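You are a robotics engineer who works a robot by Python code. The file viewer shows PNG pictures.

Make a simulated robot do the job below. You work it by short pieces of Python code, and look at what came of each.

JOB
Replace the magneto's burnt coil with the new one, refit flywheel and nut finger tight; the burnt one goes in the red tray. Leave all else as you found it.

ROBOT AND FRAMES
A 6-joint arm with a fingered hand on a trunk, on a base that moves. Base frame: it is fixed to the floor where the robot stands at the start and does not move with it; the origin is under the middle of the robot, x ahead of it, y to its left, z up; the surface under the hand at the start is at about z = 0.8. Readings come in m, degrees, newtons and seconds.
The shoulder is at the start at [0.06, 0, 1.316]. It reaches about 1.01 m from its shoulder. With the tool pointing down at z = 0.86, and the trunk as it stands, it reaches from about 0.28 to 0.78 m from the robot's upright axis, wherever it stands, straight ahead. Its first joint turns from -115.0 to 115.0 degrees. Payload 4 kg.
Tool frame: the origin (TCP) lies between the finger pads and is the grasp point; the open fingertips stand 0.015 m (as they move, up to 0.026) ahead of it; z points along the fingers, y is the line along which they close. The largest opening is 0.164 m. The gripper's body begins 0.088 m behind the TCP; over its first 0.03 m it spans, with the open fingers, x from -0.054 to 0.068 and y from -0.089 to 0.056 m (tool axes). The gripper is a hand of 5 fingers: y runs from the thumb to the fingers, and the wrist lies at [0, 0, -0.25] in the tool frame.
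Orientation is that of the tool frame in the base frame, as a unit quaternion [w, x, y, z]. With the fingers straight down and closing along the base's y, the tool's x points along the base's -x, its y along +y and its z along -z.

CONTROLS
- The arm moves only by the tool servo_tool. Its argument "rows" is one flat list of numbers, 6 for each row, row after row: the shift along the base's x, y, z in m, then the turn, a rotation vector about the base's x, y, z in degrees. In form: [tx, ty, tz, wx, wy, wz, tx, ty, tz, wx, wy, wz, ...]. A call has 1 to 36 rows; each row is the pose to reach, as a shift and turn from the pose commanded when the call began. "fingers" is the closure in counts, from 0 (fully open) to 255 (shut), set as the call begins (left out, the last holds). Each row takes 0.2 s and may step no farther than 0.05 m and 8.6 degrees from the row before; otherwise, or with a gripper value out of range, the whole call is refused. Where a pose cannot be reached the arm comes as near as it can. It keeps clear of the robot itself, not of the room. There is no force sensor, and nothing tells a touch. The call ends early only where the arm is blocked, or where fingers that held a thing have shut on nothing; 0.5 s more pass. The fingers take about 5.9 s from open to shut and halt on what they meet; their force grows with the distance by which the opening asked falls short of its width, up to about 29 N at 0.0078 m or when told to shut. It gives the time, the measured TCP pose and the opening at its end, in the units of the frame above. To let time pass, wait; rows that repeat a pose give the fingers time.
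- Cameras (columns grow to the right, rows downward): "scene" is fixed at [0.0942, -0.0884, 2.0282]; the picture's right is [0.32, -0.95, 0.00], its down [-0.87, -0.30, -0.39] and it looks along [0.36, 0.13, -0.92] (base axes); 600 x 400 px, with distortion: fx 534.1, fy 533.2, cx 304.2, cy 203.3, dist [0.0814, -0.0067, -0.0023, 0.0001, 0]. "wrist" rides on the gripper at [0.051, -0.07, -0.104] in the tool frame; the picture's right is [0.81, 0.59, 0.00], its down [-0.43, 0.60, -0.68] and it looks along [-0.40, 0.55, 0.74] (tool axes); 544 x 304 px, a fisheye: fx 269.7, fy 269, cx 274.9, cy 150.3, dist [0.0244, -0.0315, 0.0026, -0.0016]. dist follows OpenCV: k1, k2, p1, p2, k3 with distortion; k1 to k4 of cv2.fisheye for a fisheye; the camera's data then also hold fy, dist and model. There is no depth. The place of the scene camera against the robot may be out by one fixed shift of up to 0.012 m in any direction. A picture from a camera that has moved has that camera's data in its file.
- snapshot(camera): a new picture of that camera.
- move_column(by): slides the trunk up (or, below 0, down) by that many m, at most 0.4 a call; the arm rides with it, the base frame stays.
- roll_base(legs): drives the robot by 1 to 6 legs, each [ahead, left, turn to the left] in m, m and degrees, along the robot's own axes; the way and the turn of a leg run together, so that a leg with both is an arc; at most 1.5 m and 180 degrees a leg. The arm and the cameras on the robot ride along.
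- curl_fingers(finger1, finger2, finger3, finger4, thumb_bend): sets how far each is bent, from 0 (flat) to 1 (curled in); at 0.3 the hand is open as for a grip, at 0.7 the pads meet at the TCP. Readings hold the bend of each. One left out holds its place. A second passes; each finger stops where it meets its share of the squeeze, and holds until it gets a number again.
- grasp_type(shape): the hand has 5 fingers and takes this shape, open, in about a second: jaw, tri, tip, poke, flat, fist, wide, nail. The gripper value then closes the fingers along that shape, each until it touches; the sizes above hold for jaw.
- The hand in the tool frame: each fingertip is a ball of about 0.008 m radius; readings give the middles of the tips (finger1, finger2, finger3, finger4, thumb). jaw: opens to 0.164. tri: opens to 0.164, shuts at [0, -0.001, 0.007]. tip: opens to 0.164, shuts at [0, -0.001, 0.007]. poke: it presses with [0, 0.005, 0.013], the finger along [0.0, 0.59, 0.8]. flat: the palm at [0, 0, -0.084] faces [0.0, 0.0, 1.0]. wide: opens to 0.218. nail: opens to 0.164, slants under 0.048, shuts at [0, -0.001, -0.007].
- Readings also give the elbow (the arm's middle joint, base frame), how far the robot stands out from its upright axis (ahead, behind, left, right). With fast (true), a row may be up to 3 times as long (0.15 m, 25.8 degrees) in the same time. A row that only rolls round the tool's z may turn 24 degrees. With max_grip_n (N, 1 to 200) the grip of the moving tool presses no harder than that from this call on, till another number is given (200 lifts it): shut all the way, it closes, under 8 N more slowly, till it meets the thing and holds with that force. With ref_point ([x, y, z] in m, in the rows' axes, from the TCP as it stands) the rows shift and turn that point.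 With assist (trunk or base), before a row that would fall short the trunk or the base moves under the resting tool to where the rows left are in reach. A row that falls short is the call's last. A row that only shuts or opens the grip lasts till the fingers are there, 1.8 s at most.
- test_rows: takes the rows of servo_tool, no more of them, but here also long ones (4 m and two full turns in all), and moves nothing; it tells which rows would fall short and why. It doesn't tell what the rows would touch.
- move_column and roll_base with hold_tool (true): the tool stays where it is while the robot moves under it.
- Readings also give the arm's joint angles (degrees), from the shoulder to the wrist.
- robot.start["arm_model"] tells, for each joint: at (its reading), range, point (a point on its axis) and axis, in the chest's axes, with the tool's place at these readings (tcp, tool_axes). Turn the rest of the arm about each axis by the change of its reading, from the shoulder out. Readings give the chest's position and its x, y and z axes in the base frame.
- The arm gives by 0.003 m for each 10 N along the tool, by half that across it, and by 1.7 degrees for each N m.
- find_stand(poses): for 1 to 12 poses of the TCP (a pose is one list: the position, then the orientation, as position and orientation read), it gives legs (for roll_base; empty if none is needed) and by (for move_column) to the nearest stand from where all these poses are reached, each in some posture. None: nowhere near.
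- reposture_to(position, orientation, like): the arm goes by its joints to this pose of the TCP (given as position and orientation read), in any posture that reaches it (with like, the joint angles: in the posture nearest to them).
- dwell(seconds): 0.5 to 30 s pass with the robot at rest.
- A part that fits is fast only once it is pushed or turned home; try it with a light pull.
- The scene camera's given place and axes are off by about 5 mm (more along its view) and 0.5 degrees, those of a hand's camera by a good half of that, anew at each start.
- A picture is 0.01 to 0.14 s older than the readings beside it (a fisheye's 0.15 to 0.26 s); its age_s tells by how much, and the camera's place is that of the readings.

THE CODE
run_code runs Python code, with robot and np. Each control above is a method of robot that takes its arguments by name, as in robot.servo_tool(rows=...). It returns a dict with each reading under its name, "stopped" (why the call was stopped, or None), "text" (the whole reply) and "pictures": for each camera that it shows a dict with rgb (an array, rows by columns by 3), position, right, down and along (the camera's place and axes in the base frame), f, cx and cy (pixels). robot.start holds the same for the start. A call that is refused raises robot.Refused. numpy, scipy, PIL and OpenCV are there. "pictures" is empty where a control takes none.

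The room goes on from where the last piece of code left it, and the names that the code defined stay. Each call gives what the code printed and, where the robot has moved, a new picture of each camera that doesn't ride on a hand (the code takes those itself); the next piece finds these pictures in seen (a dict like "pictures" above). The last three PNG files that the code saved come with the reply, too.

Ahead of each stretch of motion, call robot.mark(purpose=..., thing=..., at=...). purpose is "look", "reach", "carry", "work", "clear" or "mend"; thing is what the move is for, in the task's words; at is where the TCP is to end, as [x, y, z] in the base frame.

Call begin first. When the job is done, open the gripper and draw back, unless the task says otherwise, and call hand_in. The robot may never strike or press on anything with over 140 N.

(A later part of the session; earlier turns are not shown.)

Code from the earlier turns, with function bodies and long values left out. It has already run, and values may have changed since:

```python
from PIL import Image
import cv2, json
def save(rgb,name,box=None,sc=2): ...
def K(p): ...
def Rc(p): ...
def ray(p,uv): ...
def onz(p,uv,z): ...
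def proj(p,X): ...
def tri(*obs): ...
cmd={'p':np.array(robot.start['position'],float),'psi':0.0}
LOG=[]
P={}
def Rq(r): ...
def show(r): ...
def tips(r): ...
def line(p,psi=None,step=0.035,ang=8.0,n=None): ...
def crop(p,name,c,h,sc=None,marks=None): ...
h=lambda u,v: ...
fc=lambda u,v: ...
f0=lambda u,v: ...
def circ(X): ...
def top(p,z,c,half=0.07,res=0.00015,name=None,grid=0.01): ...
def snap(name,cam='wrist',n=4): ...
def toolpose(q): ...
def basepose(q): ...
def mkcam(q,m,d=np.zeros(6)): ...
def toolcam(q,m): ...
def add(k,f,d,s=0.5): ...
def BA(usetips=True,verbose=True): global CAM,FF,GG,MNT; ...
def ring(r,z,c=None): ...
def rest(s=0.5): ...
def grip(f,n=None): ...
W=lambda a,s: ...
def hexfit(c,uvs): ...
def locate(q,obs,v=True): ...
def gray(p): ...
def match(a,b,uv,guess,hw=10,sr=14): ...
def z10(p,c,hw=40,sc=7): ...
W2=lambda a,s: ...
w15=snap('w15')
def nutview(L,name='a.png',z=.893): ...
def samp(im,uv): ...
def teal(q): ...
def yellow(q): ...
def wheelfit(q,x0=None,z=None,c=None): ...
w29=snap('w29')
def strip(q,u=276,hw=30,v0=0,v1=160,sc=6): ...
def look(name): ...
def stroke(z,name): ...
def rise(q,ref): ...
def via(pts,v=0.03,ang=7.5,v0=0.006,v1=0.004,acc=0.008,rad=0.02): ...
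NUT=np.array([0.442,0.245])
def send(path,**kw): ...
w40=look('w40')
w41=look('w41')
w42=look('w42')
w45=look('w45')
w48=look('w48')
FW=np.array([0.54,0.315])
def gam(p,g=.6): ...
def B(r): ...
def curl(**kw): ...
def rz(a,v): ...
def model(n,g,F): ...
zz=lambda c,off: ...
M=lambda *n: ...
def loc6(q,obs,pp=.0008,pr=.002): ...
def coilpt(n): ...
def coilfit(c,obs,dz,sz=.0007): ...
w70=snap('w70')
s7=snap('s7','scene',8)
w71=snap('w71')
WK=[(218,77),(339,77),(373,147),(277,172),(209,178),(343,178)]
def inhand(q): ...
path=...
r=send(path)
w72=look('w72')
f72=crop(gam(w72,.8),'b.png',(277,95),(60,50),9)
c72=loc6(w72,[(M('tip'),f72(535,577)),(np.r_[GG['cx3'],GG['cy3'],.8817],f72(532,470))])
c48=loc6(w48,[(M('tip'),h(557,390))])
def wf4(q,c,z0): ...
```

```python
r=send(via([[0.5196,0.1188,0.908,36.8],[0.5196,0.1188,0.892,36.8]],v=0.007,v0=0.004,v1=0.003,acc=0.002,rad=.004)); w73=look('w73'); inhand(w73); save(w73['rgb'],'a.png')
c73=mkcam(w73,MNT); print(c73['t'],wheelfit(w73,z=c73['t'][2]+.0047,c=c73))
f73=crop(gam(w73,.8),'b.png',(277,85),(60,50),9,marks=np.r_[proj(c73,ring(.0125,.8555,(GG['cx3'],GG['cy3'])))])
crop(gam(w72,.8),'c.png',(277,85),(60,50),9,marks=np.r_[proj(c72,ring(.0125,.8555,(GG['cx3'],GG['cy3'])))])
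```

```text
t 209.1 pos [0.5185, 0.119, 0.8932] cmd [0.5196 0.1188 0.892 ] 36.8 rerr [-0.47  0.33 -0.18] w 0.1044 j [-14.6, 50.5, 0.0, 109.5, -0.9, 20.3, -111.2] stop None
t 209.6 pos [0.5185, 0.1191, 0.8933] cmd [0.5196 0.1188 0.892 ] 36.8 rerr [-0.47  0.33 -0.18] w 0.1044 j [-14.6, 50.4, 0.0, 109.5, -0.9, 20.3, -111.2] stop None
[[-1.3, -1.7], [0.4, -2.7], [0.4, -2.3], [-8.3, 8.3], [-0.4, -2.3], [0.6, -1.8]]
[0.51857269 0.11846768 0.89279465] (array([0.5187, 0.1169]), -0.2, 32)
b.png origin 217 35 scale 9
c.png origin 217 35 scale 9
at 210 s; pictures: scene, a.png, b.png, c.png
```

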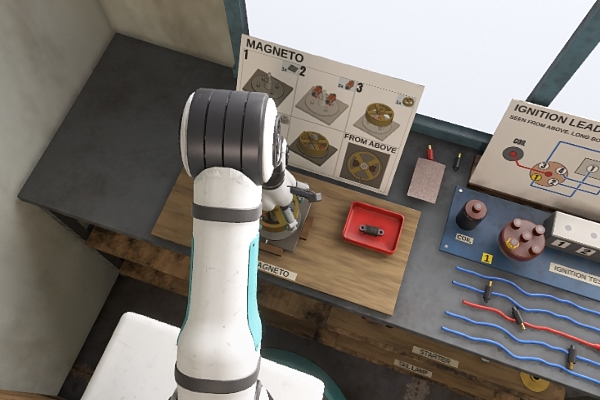

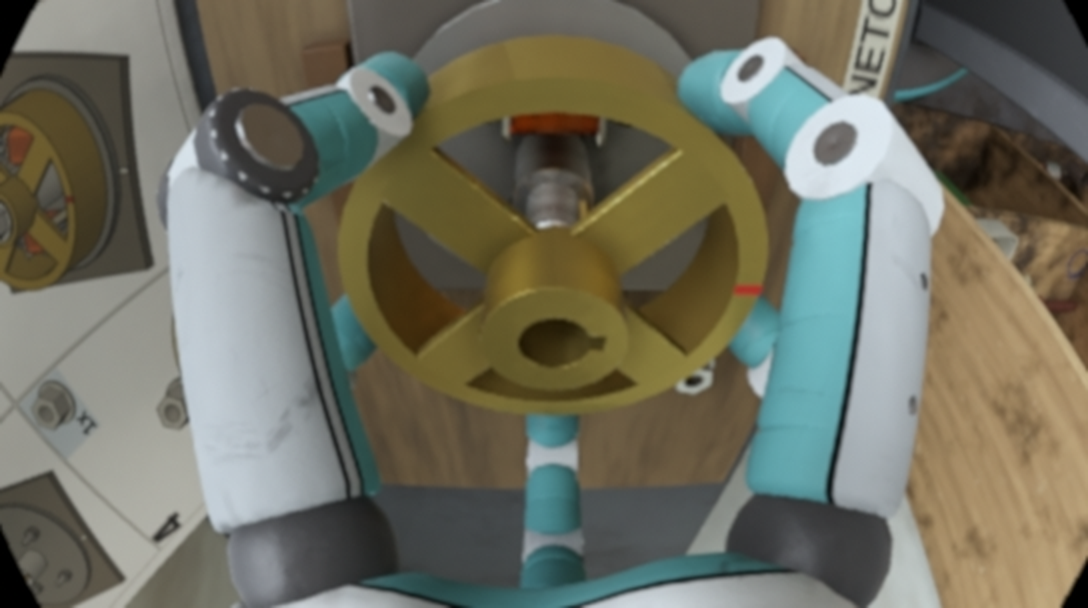

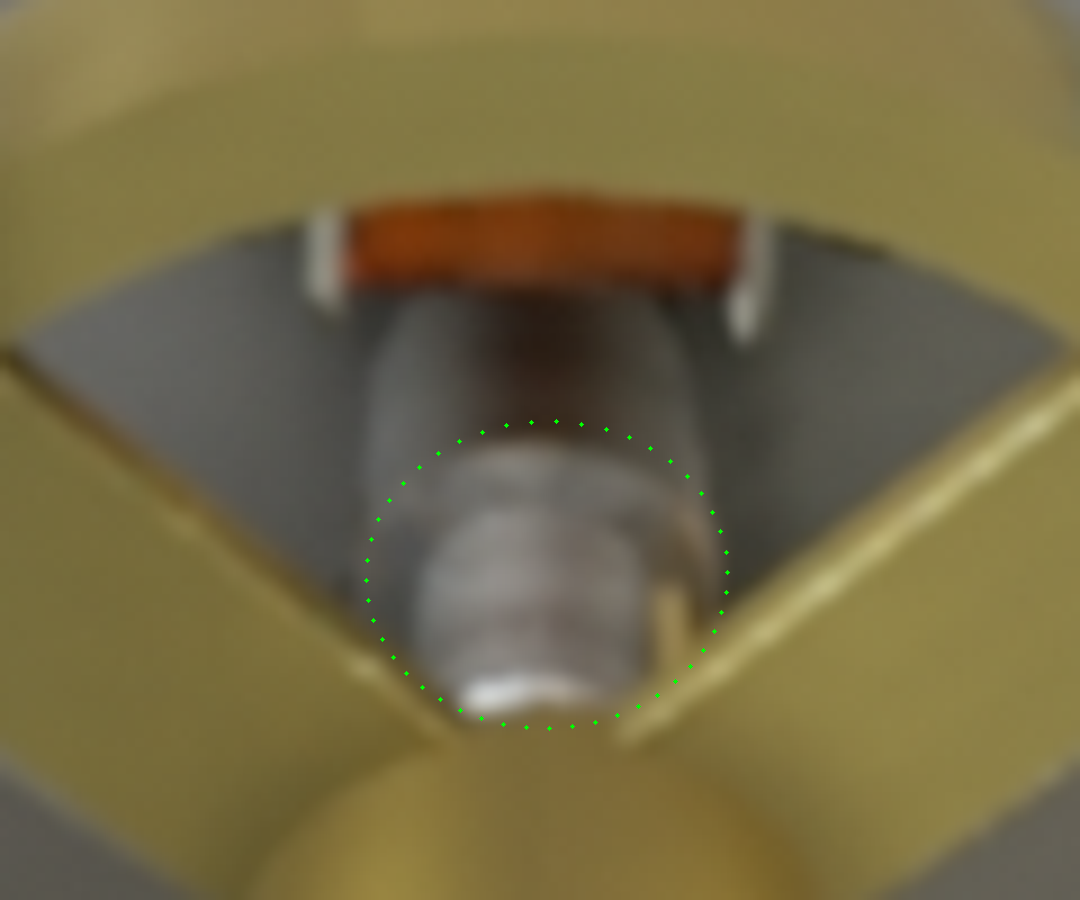

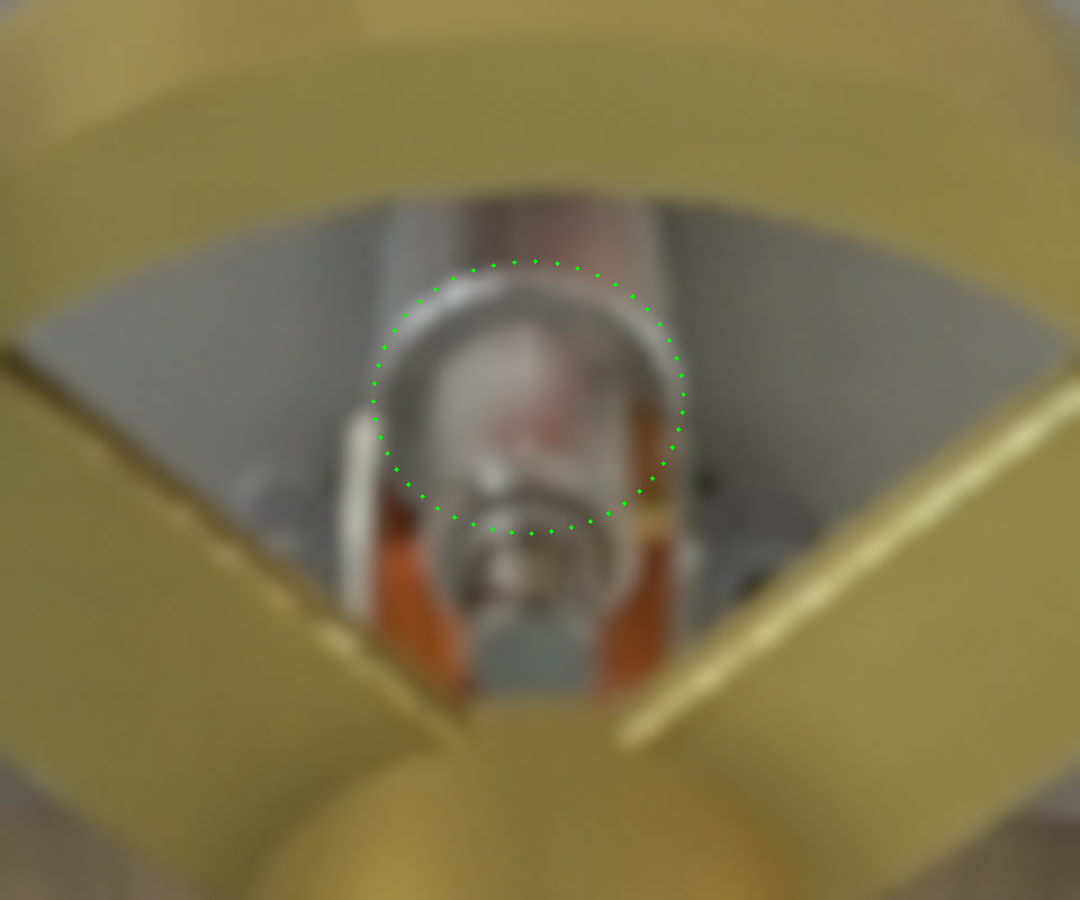

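```python
r=send(line([0.5196,0.119,0.880],36.8,n=5)); print(r['fingertips'])
if r['position'][2]-cmd['p'][2]<.0028:
    r=send(line([0.5196,0.119,0.872],36.8,n=4)); print(r['fingertips'])
w74=look('w74'); inhand(w74); save(w74['rgb'],'a.png')
```

```text
t 211.0 pos [0.5177, 0.1196, 0.8813] cmd [0.5196 0.119  0.88  ] 36.8 rerr [-0.47  0.33 -0.18] w 0.1044 j [-14.7, 52.3, 0.0, 108.6, -0.9, 19.4, -111.1] stop None
[[0.0579, -0.0192, 0.0069], [0.0346, 0.0477, 0.0069], [-0.0346, 0.0473, 0.0071], [-0.0562, -0.018, 0.0066], [0.0, -0.0599, 0.0067]]
t 212.1 pos [0.5175, 0.1187, 0.873] cmd [0.5196 0.119  0.872 ] 36.8 rerr [-0.47  0.33 -0.18] w 0.1044 j [-14.6, 53.5, 0.0, 108.0, -0.9, 18.8, -111.2] stop None
[[0.0579, -0.0192, 0.0069], [0.0346, 0.0477, 0.0069], [-0.0346, 0.0473, 0.0071], [-0.0562, -0.018, 0.0066], [0.0, -0.0599, 0.0067]]
t 212.6 pos [0.5175, 0.1188, 0.8733] cmd [0.5196 0.119  0.872 ] 36.8 rerr [-0.47  0.33 -0.18] w 0.1044 j [-14.6, 53.5, 0.0, 108.0, -0.9, 18.8, -111.2] stop None
[[-0.3, -2.6], [0.6, -2.7], [0.4, -2.2], [8.3, -2.7], [-0.4, -2.3], [0.6, -1.7]]
at 213 s; pictures: scene, a.png
```

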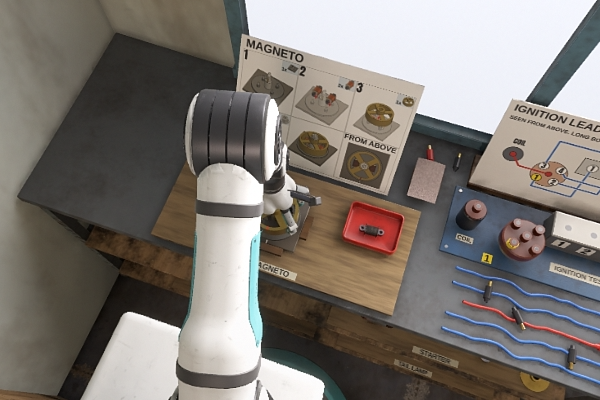

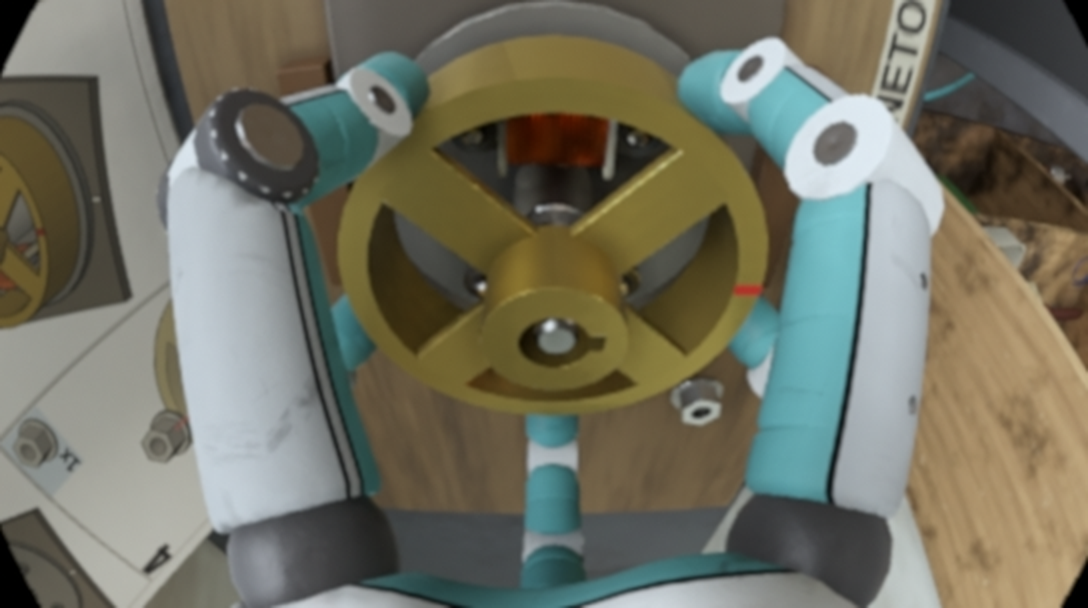

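```python
robot.mark(purpose='work',thing='flywheel',at=[0.5177,0.118,0.8575])
r=send(line([0.5196,0.119,0.862],36.8,n=4))
if r['position'][2]-cmd['p'][2]<.003:
    r=send(line([0.5196,0.119,0.853],36.8,n=5)); print(r['fingertips'])
w75=look('w75'); inhand(w75); save(w75['rgb'],'a.png')
Image.fromarray(np.hstack([z10(w48,(277,172)),z10(w75,(277.3,170))])).save('b.png')
```

```text
t 213.8 pos [0.5171, 0.1191, 0.8623] cmd [0.5196 0.119  0.862 ] 36.8 rerr [-0.43  0.22 -0.18] w 0.1044 j [-14.6, 54.9, 0.0, 107.3, -0.9, 18.0, -111.1] stop None
t 215.0 pos [0.517, 0.1183, 0.8571] cmd [0.5196 0.119  0.853 ] 36.8 rerr [-0.33  0.25 -0.08] w 0.104 j [-14.5, 55.9, 0.0, 106.7, -0.6, 17.7, -111.5] stop None
[[0.0579, -0.0192, 0.0069], [0.0346, 0.0477, 0.0069], [-0.0346, 0.0473, 0.0071], [-0.0562, -0.018, 0.0066], [0.0, -0.0599, 0.0067]]
t 215.5 pos [0.517, 0.1183, 0.8571] cmd [0.5196 0.119  0.853 ] 36.8 rerr [-0.33  0.25 -0.08] w 0.104 j [-14.5, 55.9, 0.0, 106.6, -0.6, 17.7, -111.6] stop None
[[0.4, -2.8], [1.4, -2.4], [0.8, -1.7], [-0.4, -2.4], [-0.4, -1.7], [0.7, -1.3]]
at 216 s; pictures: scene, a.png, b.png
```

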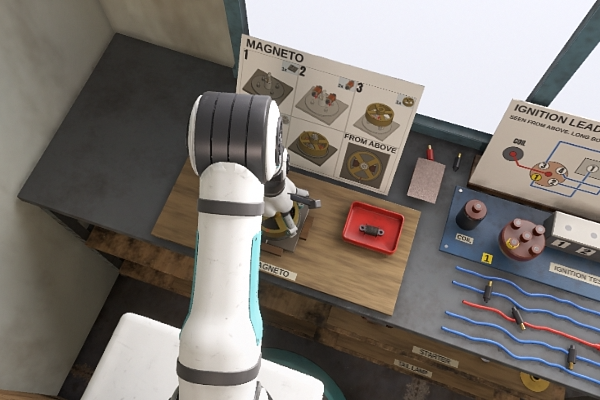

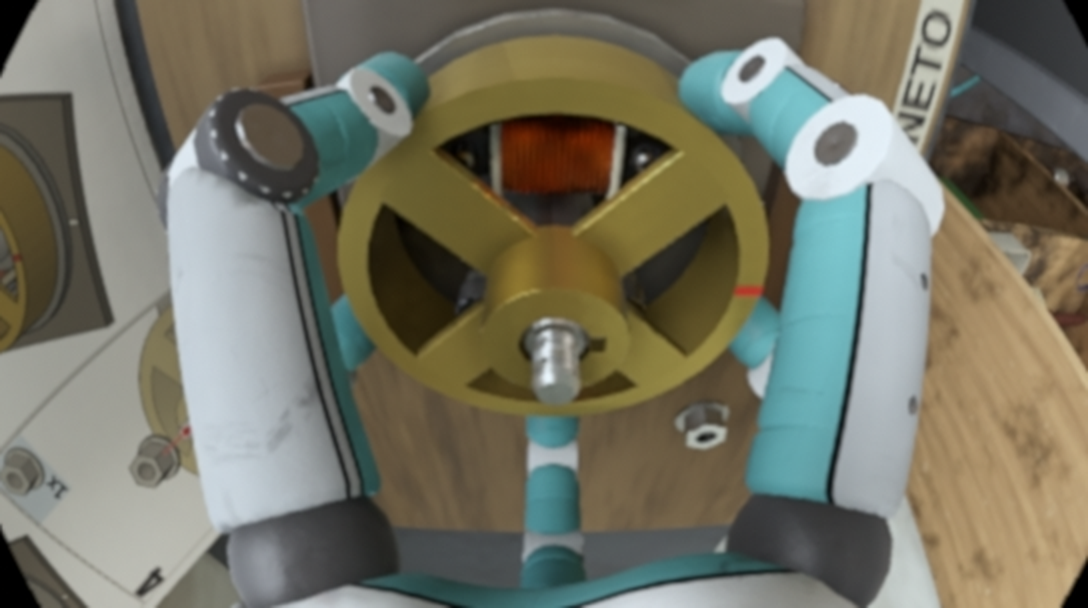

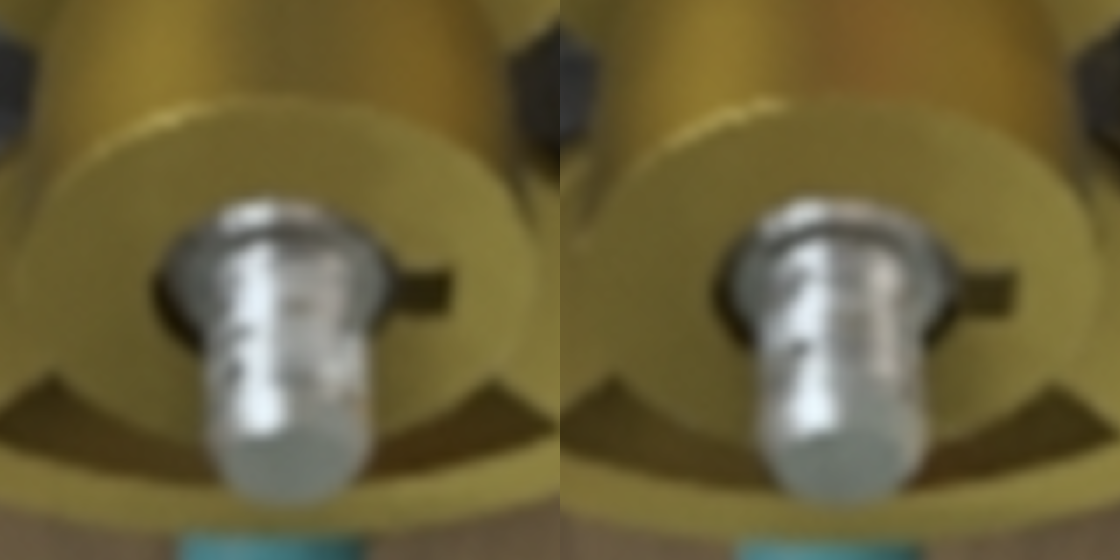

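```python
robot.mark(purpose='clear',thing='flywheel',at=[0.5177,0.118,0.89])
r=send(line([0.5196,0.1185,0.857],36.8,n=4)+[np.array([0.5196,0.1185,z,36.8]) for z in (0.860,0.867,0.878,0.893)],fingers=55)
robot.mark(purpose='reach',thing='flywheel nut',at=[0.4405,0.245,0.828])
path=via([[0.5196,0.1185,0.928,42],[*NUT,0.915,80],[*NUT,0.848,80]],v=0.02,v0=0.012,v1=0.004,acc=0.004,rad=0.018); print(len(path))
r=send(path,fingers=203); w76=look('w76'); save(w76['rgb'],'a.png'); c76=mkcam(w76,MNT)
X=onz(mkcam(w45,MNT),(275-40+289/7,120-40+400/7),.8252); print(X)
f76=crop(w76,'b.png',(277,115),(50,50),9,marks=proj(c76,X)); print(c76['t'])
```

```text
t 217.5 pos [0.5176, 0.1183, 0.8944] cmd [0.5196 0.1185 0.893 ] 36.8 rerr [-0.43  0.22 -0.18] w 0.1272 j [-14.5, 50.4, 0.0, 109.5, -0.9, 20.3, -111.2] stop None
16
t 221.0 pos [0.4411, 0.2443, 0.8491] cmd [0.442 0.245 0.848] 80.0 rerr [-0.46  0.37 -0.3 ] w 0.0343 j [-32.7, 55.9, 0.0, 109.7, -0.6, 14.8, -136.5] stop None
t 221.5 pos [0.4413, 0.2444, 0.8495] cmd [0.442 0.245 0.848] 80.0 rerr [-0.46  0.37 -0.3 ] w 0.0343 j [-32.7, 55.8, 0.0, 109.8, -0.6, 14.7, -136.5] stop None
[0.44053317 0.24436527 0.8252    ]
b.png origin 227 65 scale 9
[0.44072697 0.2444802  0.8481413 ]
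at 222 s; pictures: scene, a.png, b.png
```

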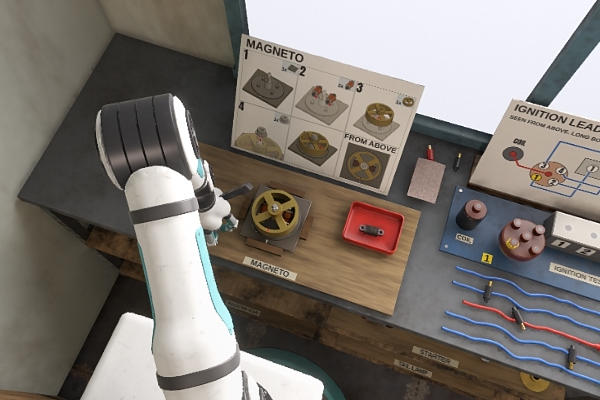

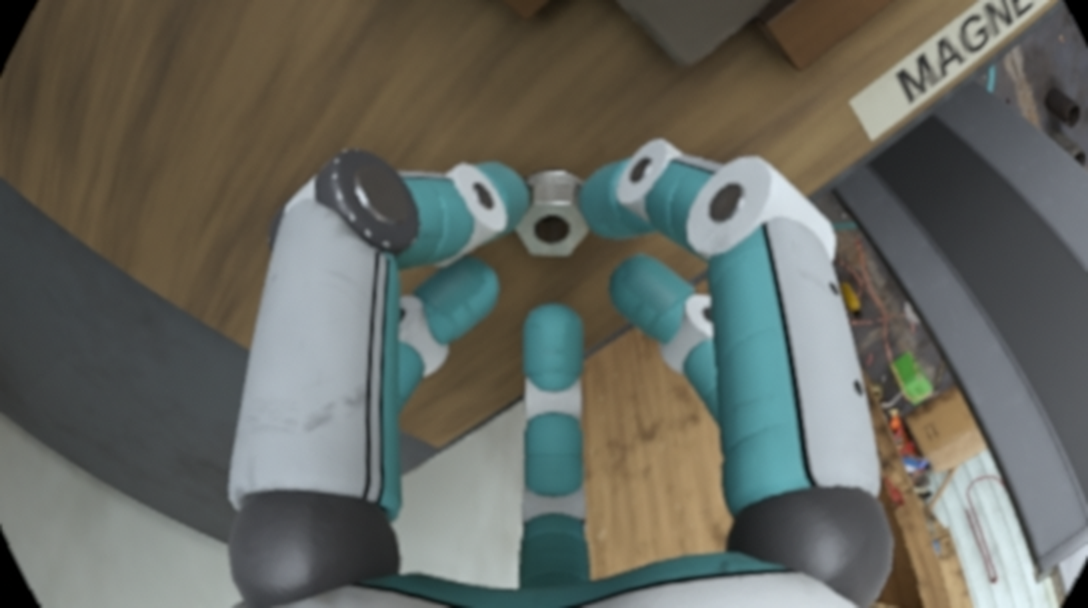

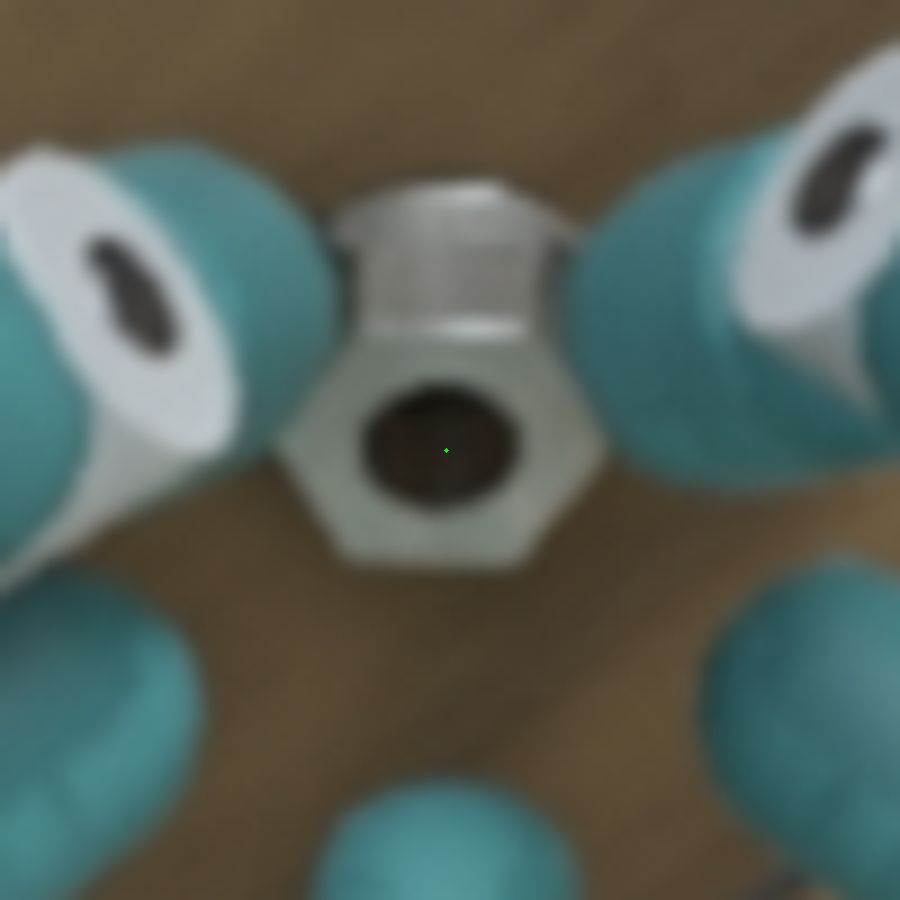

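```python
r=send(via([[0.4421,0.245,0.8278,80]],v=0.008,v0=0.005,v1=0.002,acc=0.002),fingers=212,max_grip_n=5)
r=grip(255,5); w77=look('w77')
robot.mark(purpose='carry',thing='flywheel nut',at=[0.5177,0.1165,0.902])
r=send(line([0.4421,0.245,0.842],80,n=5)); w78=snap('w78'); print(r['fingertips'])
Image.fromarray(np.hstack([z10(q,(275,120),40,6) for q in (w42,w77,w78)])).save('b.png')
```

```text
t 223.0 pos [0.441, 0.2453, 0.829] cmd [0.4421 0.245  0.8278] 80.0 rerr [-0.46  0.37 -0.3 ] w 0.0268 j [-32.8, 59.0, 0.0, 108.0, -0.7, 13.4, -136.3] stop None
t 224.2 pos [0.441, 0.2454, 0.829] cmd [0.4421 0.245  0.8278] 80.0 rerr [-0.46  0.37 -0.3 ] w 0.0169 j [-32.8, 59.0, 0.0, 108.0, -0.7, 13.4, -136.3] stop None
[[0.015, -0.0047, 0.0067], [0.0086, 0.0126, 0.0073], [-0.0102, 0.0133, 0.0055], [-0.0148, -0.0065, 0.0059], [-0.0002, -0.0159, 0.0059]] [0.66, 0.66, 0.66, 0.66, 0.65]
t 224.7 pos [0.4411, 0.2454, 0.8291] cmd [0.4421 0.245  0.8278] 80.0 rerr [-0.46  0.37 -0.3 ] w 0.0169 j [-32.8, 59.0, 0.0, 108.0, -0.7, 13.4, -136.3] stop None
t 226.2 pos [0.4406, 0.2454, 0.8431] cmd [0.4421 0.245  0.842 ] 80.0 rerr [-0.46  0.37 -0.3 ] w 0.0169 j [-32.8, 56.8, 0.0, 109.2, -0.7, 14.3, -136.4] stop None
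[[0.015, -0.0047, 0.0067], [0.0086, 0.0126, 0.0073], [-0.0102, 0.0133, 0.0055], [-0.0148, -0.0065, 0.0059], [-0.0002, -0.0159, 0.0059]]
at 226 s; pictures: scene, b.png
```

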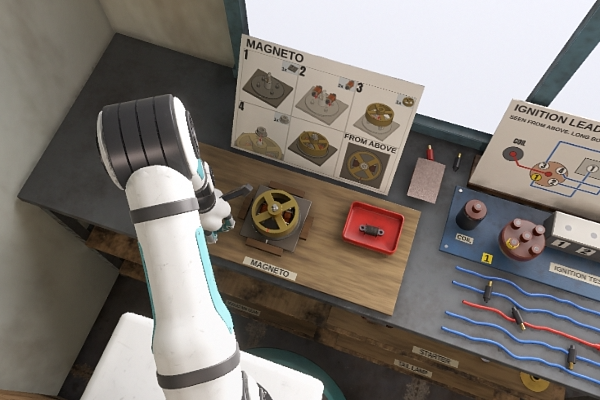

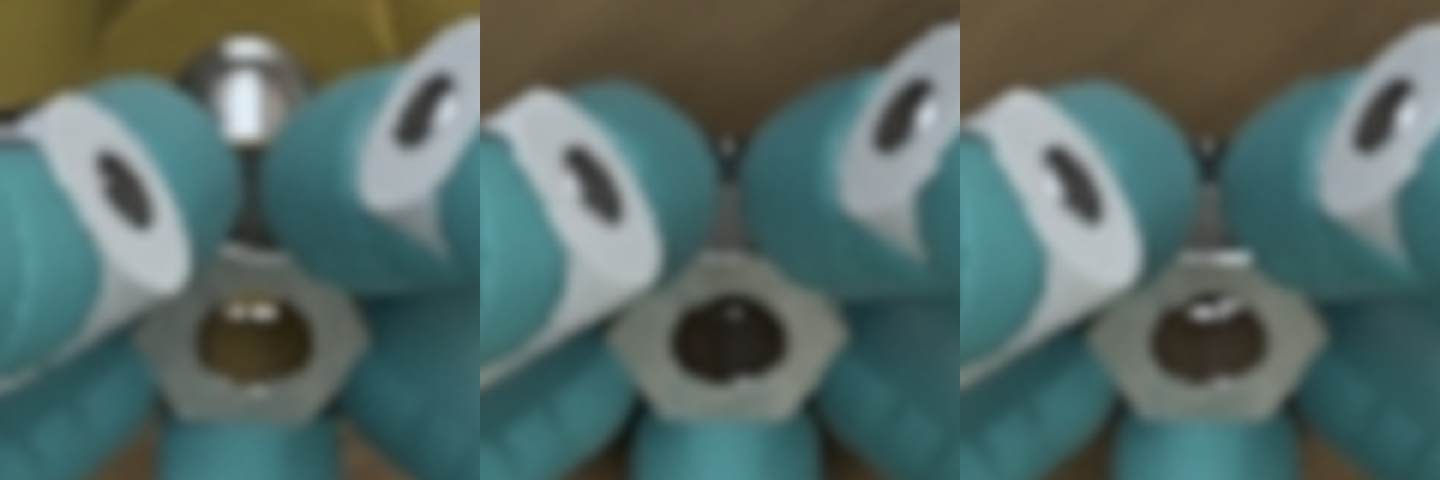

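```python
path=via([[0.4421,0.245,0.905,80],[0.5194,0.1163,0.937,80],[0.5194,0.1163,0.916,80]],v=0.02,v0=0.004,v1=0.002,acc=0.003,rad=0.025); print(len(path))
r=send(path); w79=look('w79'); c79=mkcam(w79,MNT); print(c79['t'])
def hubm(q):
    c=mkcam(q,MNT); a=z10(q,(276,105),40,6).copy()
    for uv in np.r_[proj(c,ring(.0168,.8817,(GG['cx3'],GG['cy3']))),proj(c,ring(.008,.8817,(GG['cx3'],GG['cy3'])))[::2]]: cv2.circle(a,(int(round((uv[0]-236)*6)),int(round((uv[1]-65)*6))),1,(0,255,0),-1)
    return a
Image.fromarray(np.hstack([hubm(q) for q in (w41,w79,w42)])).save('b.png')
for q in (w40,w41,w42,w79):
    c=mkcam(q,MNT); wf=wheelfit(q); print(c['t'].round(4),wf,((c['t'][:2]-wf[0])*1e3).round(1))
```

```text
19
t 230.3 pos [0.518, 0.117, 0.9166] cmd [0.5194 0.1163 0.916 ] 80.0 rerr [-0.25 -0.06  0.34] w 0.0169 j [-14.3, 46.9, 0.0, 111.3, -0.8, 21.8, -155.3] stop None
t 230.8 pos [0.518, 0.1171, 0.9168] cmd [0.5194 0.1163 0.916 ] 80.0 rerr [-0.25 -0.06  0.34] w 0.0174 j [-14.3, 46.9, 0.0, 111.3, -0.8, 21.8, -155.3] stop None
[0.51826044 0.11671878 0.91647676]
[0.5187 0.1161 0.9025] (array([0.5188, 0.1165]), 2.9, 35) [-0.1 -0.4]
[0.5175 0.1165 0.9082] (array([0.5182, 0.1171]), 3.1, 34) [-0.7 -0.6]
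[0.519  0.117  0.9225] (array([0.5188, 0.1175]), 3.1, 40) [ 0.2 -0.5]
[0.5183 0.1167 0.9165] (array([0.5175, 0.1177]), -0.4, 32) [ 0.8 -1. ]
at 231 s; pictures: scene, b.png
```

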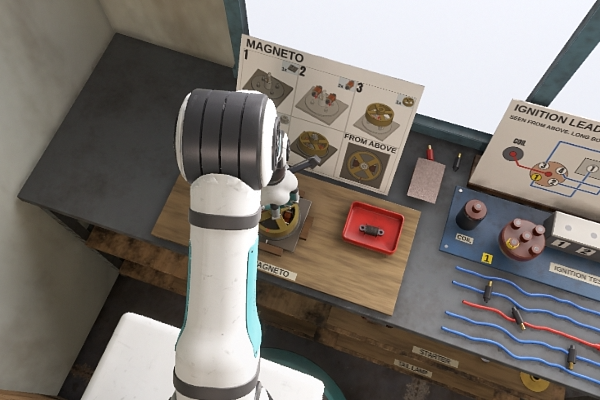

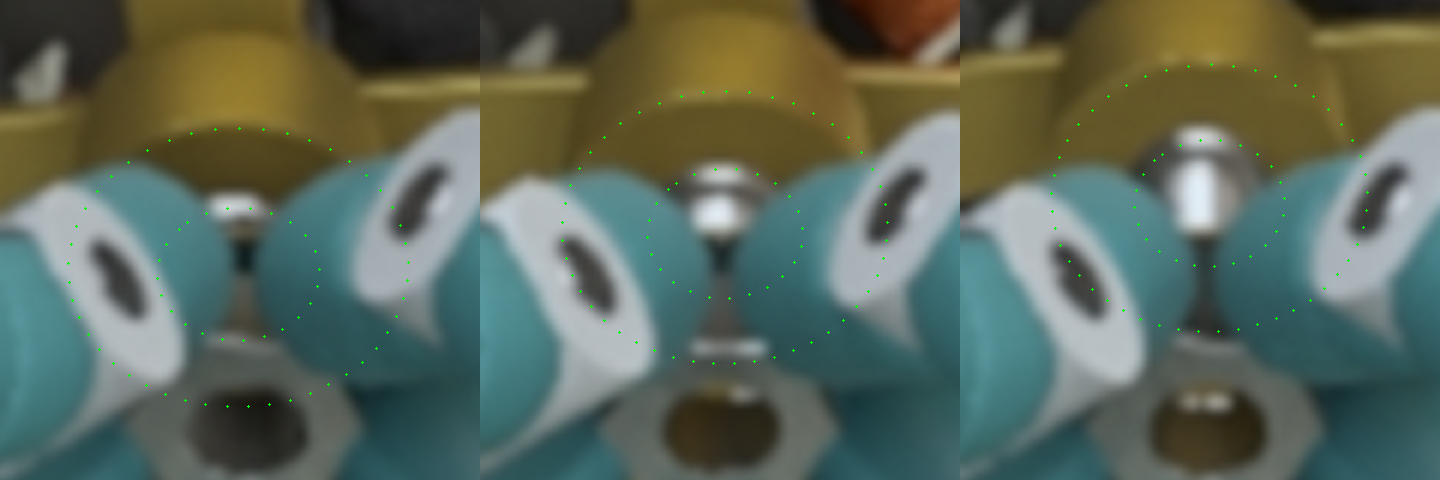

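```python
r=send([np.array([0.5183,0.1165,z,80]) for z in (0.914,0.9122,0.9106,0.909,0.9075,0.906)]); w80=look('w80'); print(LOG[-1][1]['fingertips'])
Image.fromarray(np.hstack([z10(q,(275,118),40,6) for q in (w41,w79,w80)])).save('b.png')
```

```text
t 232.3 pos [0.5166, 0.1171, 0.9068] cmd [0.5183 0.1165 0.906 ] 80.0 rerr [-0.25 -0.06  0.34] w 0.0175 j [-14.4, 48.3, 0.0, 110.9, -0.8, 20.8, -155.1] stop None
t 232.8 pos [0.5166, 0.1171, 0.907] cmd [0.5183 0.1165 0.906 ] 80.0 rerr [-0.25 -0.06  0.34] w 0.0175 j [-14.4, 48.3, 0.0, 110.9, -0.8, 20.7, -155.2] stop None
[[0.015, -0.0047, 0.0067], [0.0086, 0.0126, 0.0073], [-0.0102, 0.0133, 0.0055], [-0.016, -0.0052, 0.0058], [-0.0002, -0.0159, 0.0059]]
at 233 s; pictures: scene, b.png
```

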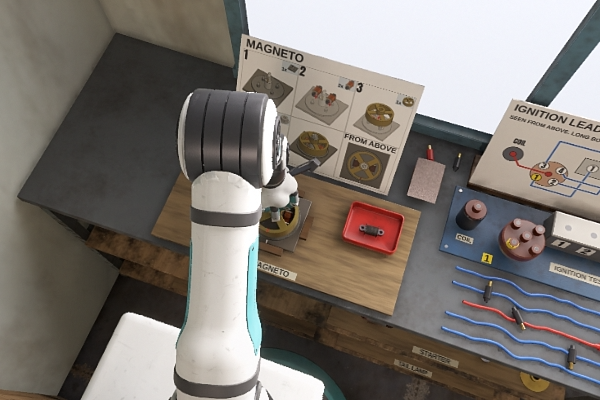

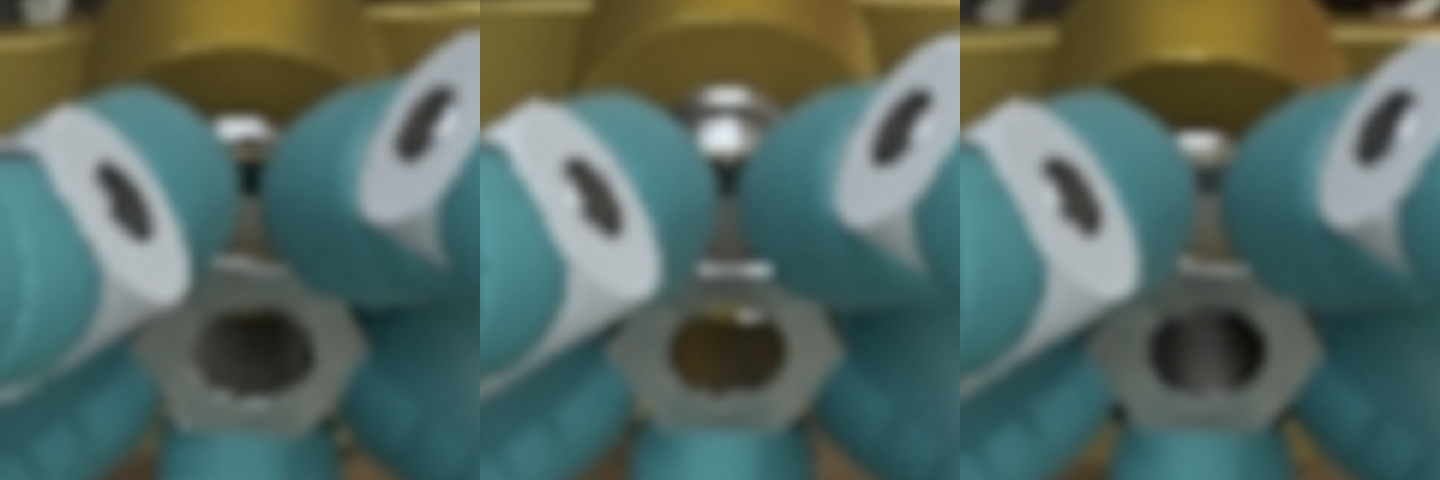

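```python
robot.mark(purpose='work',thing='flywheel nut',at=[0.5177,0.1165,0.901])
r=send(line([0.5188,0.1165,0.9003],80,n=4)); w81=look('w81')
r=send(line([0.5194,0.1163,0.8993],-220,ang=15)); w82=look('w82'); print(LOG[-1][1]['fingertips'])
Image.fromarray(np.hstack([strip(q,v0=60) for q in (w40,w81,P['w35a'],w82)])).save('b.png')
```

```text
t 233.8 pos [0.5173, 0.1168, 0.9027] cmd [0.5188 0.1165 0.9003] 80.0 rerr [-0.34 -0.13  0.34] w 0.0175 j [-14.3, 48.9, 0.0, 110.6, -0.9, 20.4, -155.1] stop None
t 234.3 pos [0.5173, 0.1168, 0.9027] cmd [0.5188 0.1165 0.9003] 80.0 rerr [-0.34 -0.13  0.34] w 0.0175 j [-14.3, 48.9, 0.0, 110.5, -0.9, 20.4, -155.1] stop None
t 238.7 pos [0.5187, 0.1171, 0.9004] cmd [0.5194 0.1163 0.8993] -220.0 rerr [-0.12 -0.32 -0.24] w 0.0181 j [-14.2, 49.2, 0.0, 110.4, -0.3, 20.1, 144.7] stop None
t 239.2 pos [0.5187, 0.1171, 0.9004] cmd [0.5194 0.1163 0.8993] -220.0 rerr [-0.12 -0.32 -0.13] w 0.0181 j [-14.3, 49.2, 0.0, 110.4, -0.5, 20.1, 144.9] stop None
[[0.0148, -0.0044, 0.0059], [0.0086, 0.0128, 0.0065], [-0.0102, 0.0133, 0.0055], [-0.0145, -0.0045, 0.0069], [-0.0002, -0.0159, 0.0059]]
at 239 s; pictures: scene, b.png
```

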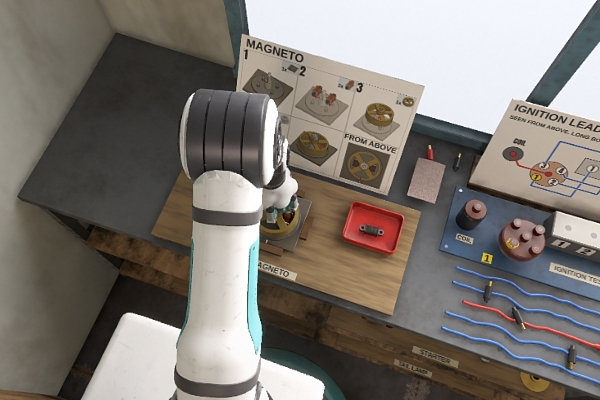

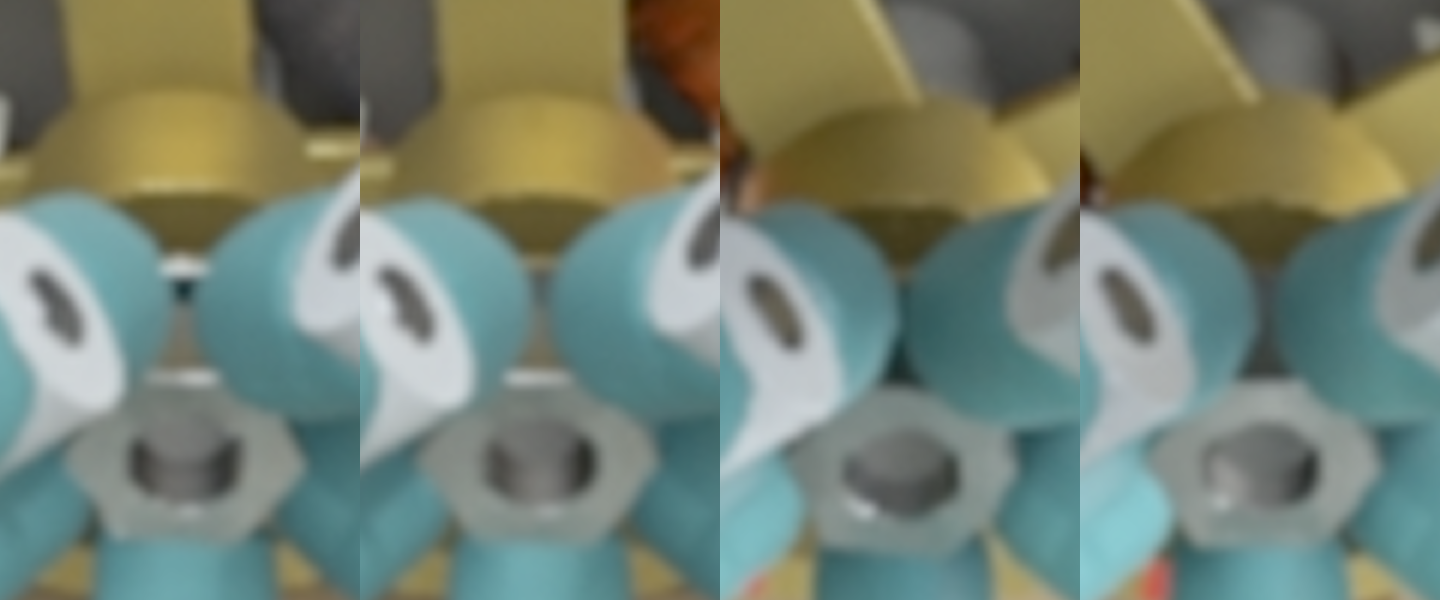

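```python
def lag(r):
    t=np.array(r['fingertips']); return ((np.degrees(np.arctan2(t[:,1],t[:,0]))-[-18,54,126,198,270]+180)%360-180).round(0)
def regrip(z,psi=80,n=5):
    robot.mark(purpose='work',thing='flywheel nut',at=[0.5177,0.1165,z])
    send(line(cmd['p']),fingers=208)
    send(line([0.5194,0.1164,z],psi,ang=23.5))
    return send(line(cmd['p']),fingers=255,max_grip_n=n)
L=[w82]
for i,z in enumerate((0.8995,0.8987)):
    regrip(z); r=send(line([0.5194,0.1164,z-.0012],-220,ang=20)); print(lag(r)); L.append(look('w%d'%(83+i)))
    if np.abs(lag(r)).max()>14: break
Image.fromarray(np.hstack([strip(q,v0=60) for q in L+[P['w33a']]])).save('b.png')
```

```text
t 240.7 pos [0.5168, 0.1178, 0.9] cmd [0.5194 0.1163 0.8993] -220.0 rerr [-0.08 -0.22  0.12] w 0.0304 j [-14.2, 49.3, 0.0, 110.4, -0.2, 20.0, 144.3] stop None
t 243.9 pos [0.517, 0.1178, 0.9002] cmd [0.5194 0.1164 0.8995] 80.0 rerr [-0.31  0.19  0.34] w 0.0314 j [-14.3, 49.4, 0.0, 110.0, -0.6, 20.7, -155.4] stop None
t 245.2 pos [0.5188, 0.1145, 0.9005] cmd [0.5194 0.1164 0.8995] 80.0 rerr [-0.31  0.19  0.02] w 0.017 j [-14.3, 49.3, 0.0, 110.0, -0.8, 20.9, -154.9] stop None
t 248.7 pos [0.5177, 0.1163, 0.9001] cmd [0.5194 0.1164 0.8983] -220.0 rerr [-0.05 -0.47 -0.13] w 0.0171 j [-14.2, 49.3, 0.0, 110.5, -0.1, 19.8, 144.5] stop None
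[-3.  0.  0.  2.  1.]
t 249.2 pos [0.5177, 0.1164, 0.9003] cmd [0.5194 0.1164 0.8983] -220.0 rerr [-0.16 -0.43 -0.13] w 0.0173 j [-14.2, 49.3, 0.0, 110.5, -0.5, 19.8, 144.8] stop None
t 250.5 pos [0.5179, 0.1157, 0.8992] cmd [0.5194 0.1164 0.8983] -220.0 rerr [-0.08 -0.22  0.01] w 0.0304 j [-14.1, 49.4, 0.0, 110.4, -0.1, 19.9, 144.3] stop None
t 253.6 pos [0.5176, 0.1162, 0.8997] cmd [0.5194 0.1164 0.8987] 80.0 rerr [-0.31  0.19  0.02] w 0.0307 j [-14.3, 49.5, 0.0, 110.1, -0.7, 20.5, -155.2] stop None
t 255.1 pos [0.5168, 0.1159, 0.9005] cmd [0.5194 0.1164 0.8987] 80.0 rerr [-0.31  0.19 -0.14] w 0.0181 j [-14.3, 49.5, 0.0, 110.1, -0.7, 20.6, -154.9] stop None
t 258.6 pos [0.5172, 0.117, 0.898] cmd [0.5194 0.1164 0.8975] -220.0 rerr [-0.15 -0.07 -0.13] w 0.0181 j [-14.3, 49.5, 0.0, 110.2, -0.3, 20.2, 144.6] stop None
[-0.  2.  3.  0. -2.]
t 259.1 pos [0.5168, 0.1171, 0.898] cmd [0.5194 0.1164 0.8975] -220.0 rerr [-0.22  0.08  0.12] w 0.0186 j [-14.3, 49.5, 0.0, 110.2, -0.3, 20.2, 144.5] stop None
at 259 s; pictures: scene, b.png
```

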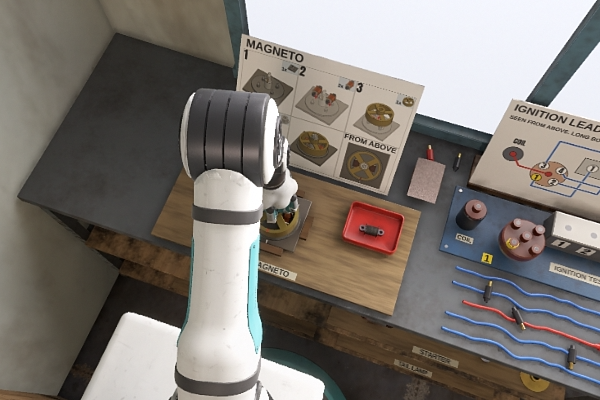

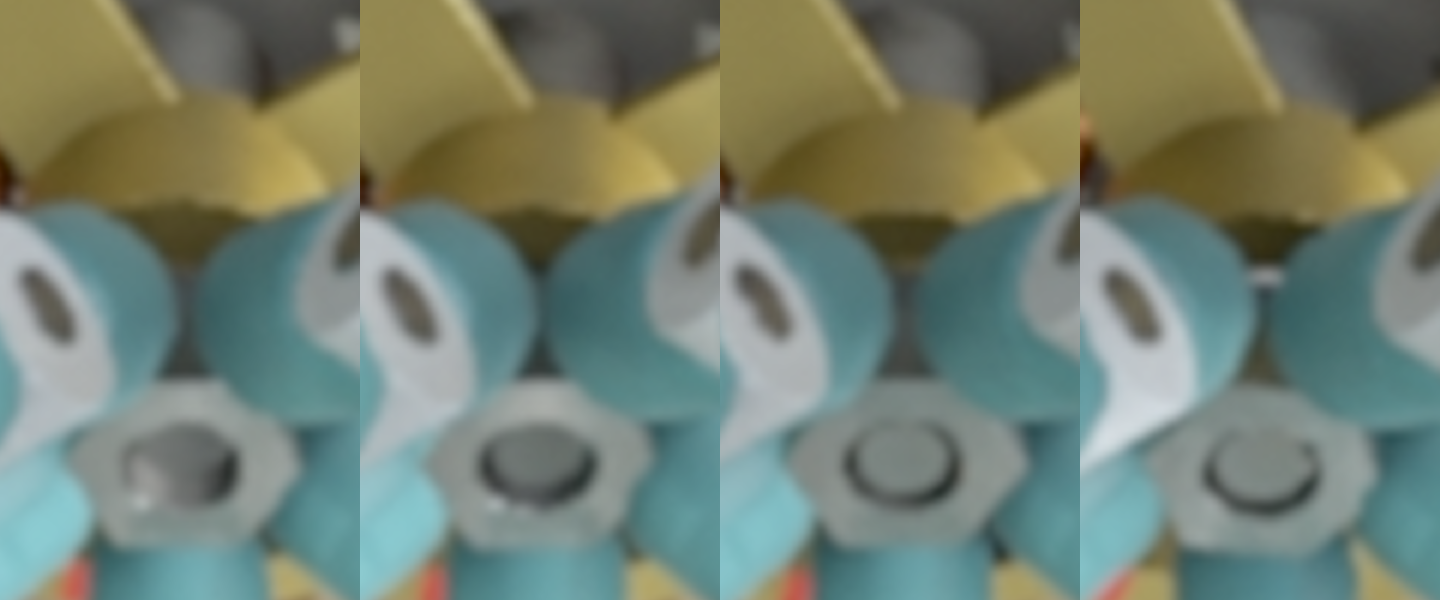

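```python
z=0.8979; regrip(z); r=send(line([0.5194,0.1164,z-.001],-220,ang=20)); print(lag(r)); w85=look('w85')
Image.fromarray(np.hstack([strip(q,v0=60) for q in [P['w84'],w85,w29,w15]])).save('b.png'); print(wheelfit(w85))
```

```text
t 260.5 pos [0.5171, 0.1168, 0.898] cmd [0.5194 0.1164 0.8975] -220.0 rerr [-0.07  0.15  0.12] w 0.0305 j [-14.2, 49.6, 0.0, 110.1, -0.2, 20.4, 144.2] stop None
t 263.6 pos [0.5173, 0.1172, 0.898] cmd [0.5194 0.1164 0.8979] 80.0 rerr [-0.42 -0.21  0.18] w 0.0305 j [-14.4, 49.5, 0.0, 110.2, -1.2, 20.0, -154.7] stop None
t 265.0 pos [0.5175, 0.1171, 0.8981] cmd [0.5194 0.1164 0.8979] 80.0 rerr [-0.44 -0.37 -0.07] w 0.0165 j [-14.4, 49.5, 0.0, 110.3, -1.1, 19.9, -154.4] stop None
t 268.4 pos [0.5181, 0.1165, 0.8969] cmd [0.5194 0.1164 0.8969] -220.0 rerr [0.04 0.11 0.01] w 0.0165 j [-14.1, 49.7, 0.0, 110.1, 0.5, 20.1, 143.6] stop None
[-1. -3. -1.  1.  2.]
t 268.9 pos [0.5181, 0.1165, 0.8969] cmd [0.5194 0.1164 0.8969] -220.0 rerr [-0.11  0.04  0.01] w 0.0165 j [-14.1, 49.7, 0.0, 110.2, 0.4, 20.0, 143.7] stop None
(array([0.5178, 0.1158]), 0.2, 28)
at 269 s; pictures: scene, b.png
```

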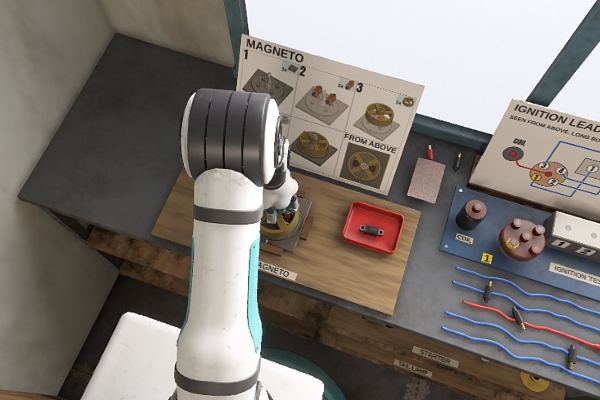

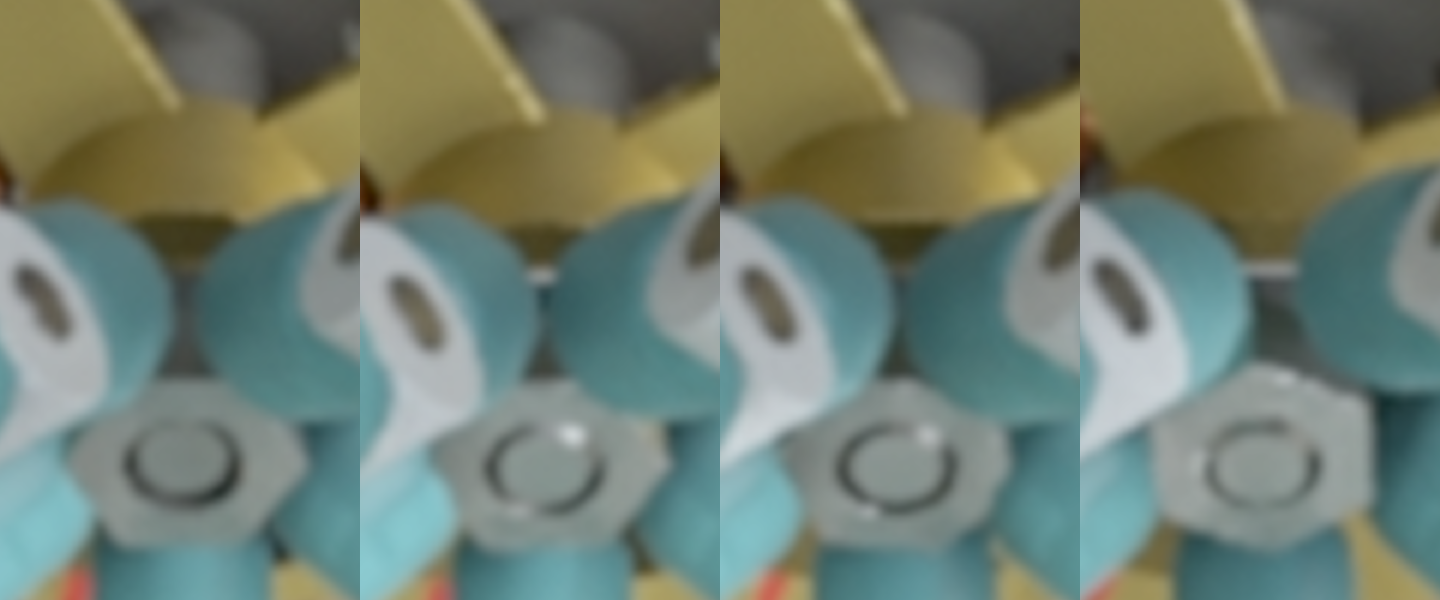

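```python
z=0.8970; regrip(z,n=8); r=send(line([0.5194,0.1164,z-.0005],-80,ang=18)); print(lag(r)); L=[snap('w86')]
while np.abs(lag(r)[:4].mean())<6 and cmd['psi']>-200:
    r=send(line([0.5194,0.1164,z-.0008],cmd['psi']-30,ang=10)); print(lag(r)); L.append(snap('w86_%d'%len(L)))
w87=look('w87'); print(lag(LOG[-1][1]),wheelfit(w87))
nutview(L[-3:-1]+[w87])
```

```text
t 270.2 pos [0.5174, 0.1164, 0.8985] cmd [0.5194 0.1164 0.8969] -220.0 rerr [0.04 0.11 0.27] w 0.0314 j [-14.1, 49.7, 0.0, 110.2, 0.1, 20.1, 143.7] stop None
t 273.3 pos [0.5181, 0.117, 0.899] cmd [0.5194 0.1164 0.897 ] 80.0 rerr [-0.65  0.06  0.02] w 0.0314 j [-14.4, 49.8, 0.0, 109.8, -1.3, 20.5, -154.5] stop None
t 274.8 pos [0.5181, 0.1167, 0.8989] cmd [0.5194 0.1164 0.897 ] 80.0 rerr [-0.56  0.13 -0.14] w 0.0165 j [-14.4, 49.8, 0.0, 109.8, -1.4, 20.5, -154.1] stop None
t 277.1 pos [0.5175, 0.1162, 0.8964] cmd [0.5194 0.1164 0.8965] -80.0 rerr [ 0.13  0.34 -0.02] w 0.0166 j [-14.0, 49.9, 0.0, 109.9, 0.8, 20.5, 3.2] stop None
[-1.  0. -0.  2. -1.]
t 278.0 pos [0.5176, 0.1163, 0.8963] cmd [0.5194 0.1164 0.8962] -110.0 rerr [0.41 0.01 0.05] w 0.0166 j [-13.9, 49.8, 0.0, 110.1, 1.3, 20.0, 32.7] stop None
[-1.  4. -0.  2. -1.]
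t 279.0 pos [0.5178, 0.1164, 0.8962] cmd [0.5194 0.1164 0.8962] -140.0 rerr [0.11 0.04 0.13] w 0.0166 j [-14.1, 49.8, 0.0, 110.0, 0.6, 20.0, 63.4] stop None
[-1.  4. -0.  2. -1.]
t 280.0 pos [0.5176, 0.1167, 0.8962] cmd [0.5194 0.1164 0.8962] -170.0 rerr [0.11 0.01 0.1 ] w 0.017 j [-14.1, 49.8, 0.0, 110.2, 0.5, 19.9, 93.5] stop None
[-9. -7. -6. -3. -1.]
t 280.5 pos [0.5176, 0.1167, 0.8964] cmd [0.5194 0.1164 0.8962] -170.0 rerr [0.11 0.01 0.21] w 0.0168 j [-14.1, 49.7, 0.0, 110.2, 0.5, 19.9, 93.4] stop None
[-7. -7. -3.  3. -1.] (array([0.518 , 0.1164]), -0.8, 26)
at 280 s; pictures: scene, a.png
```

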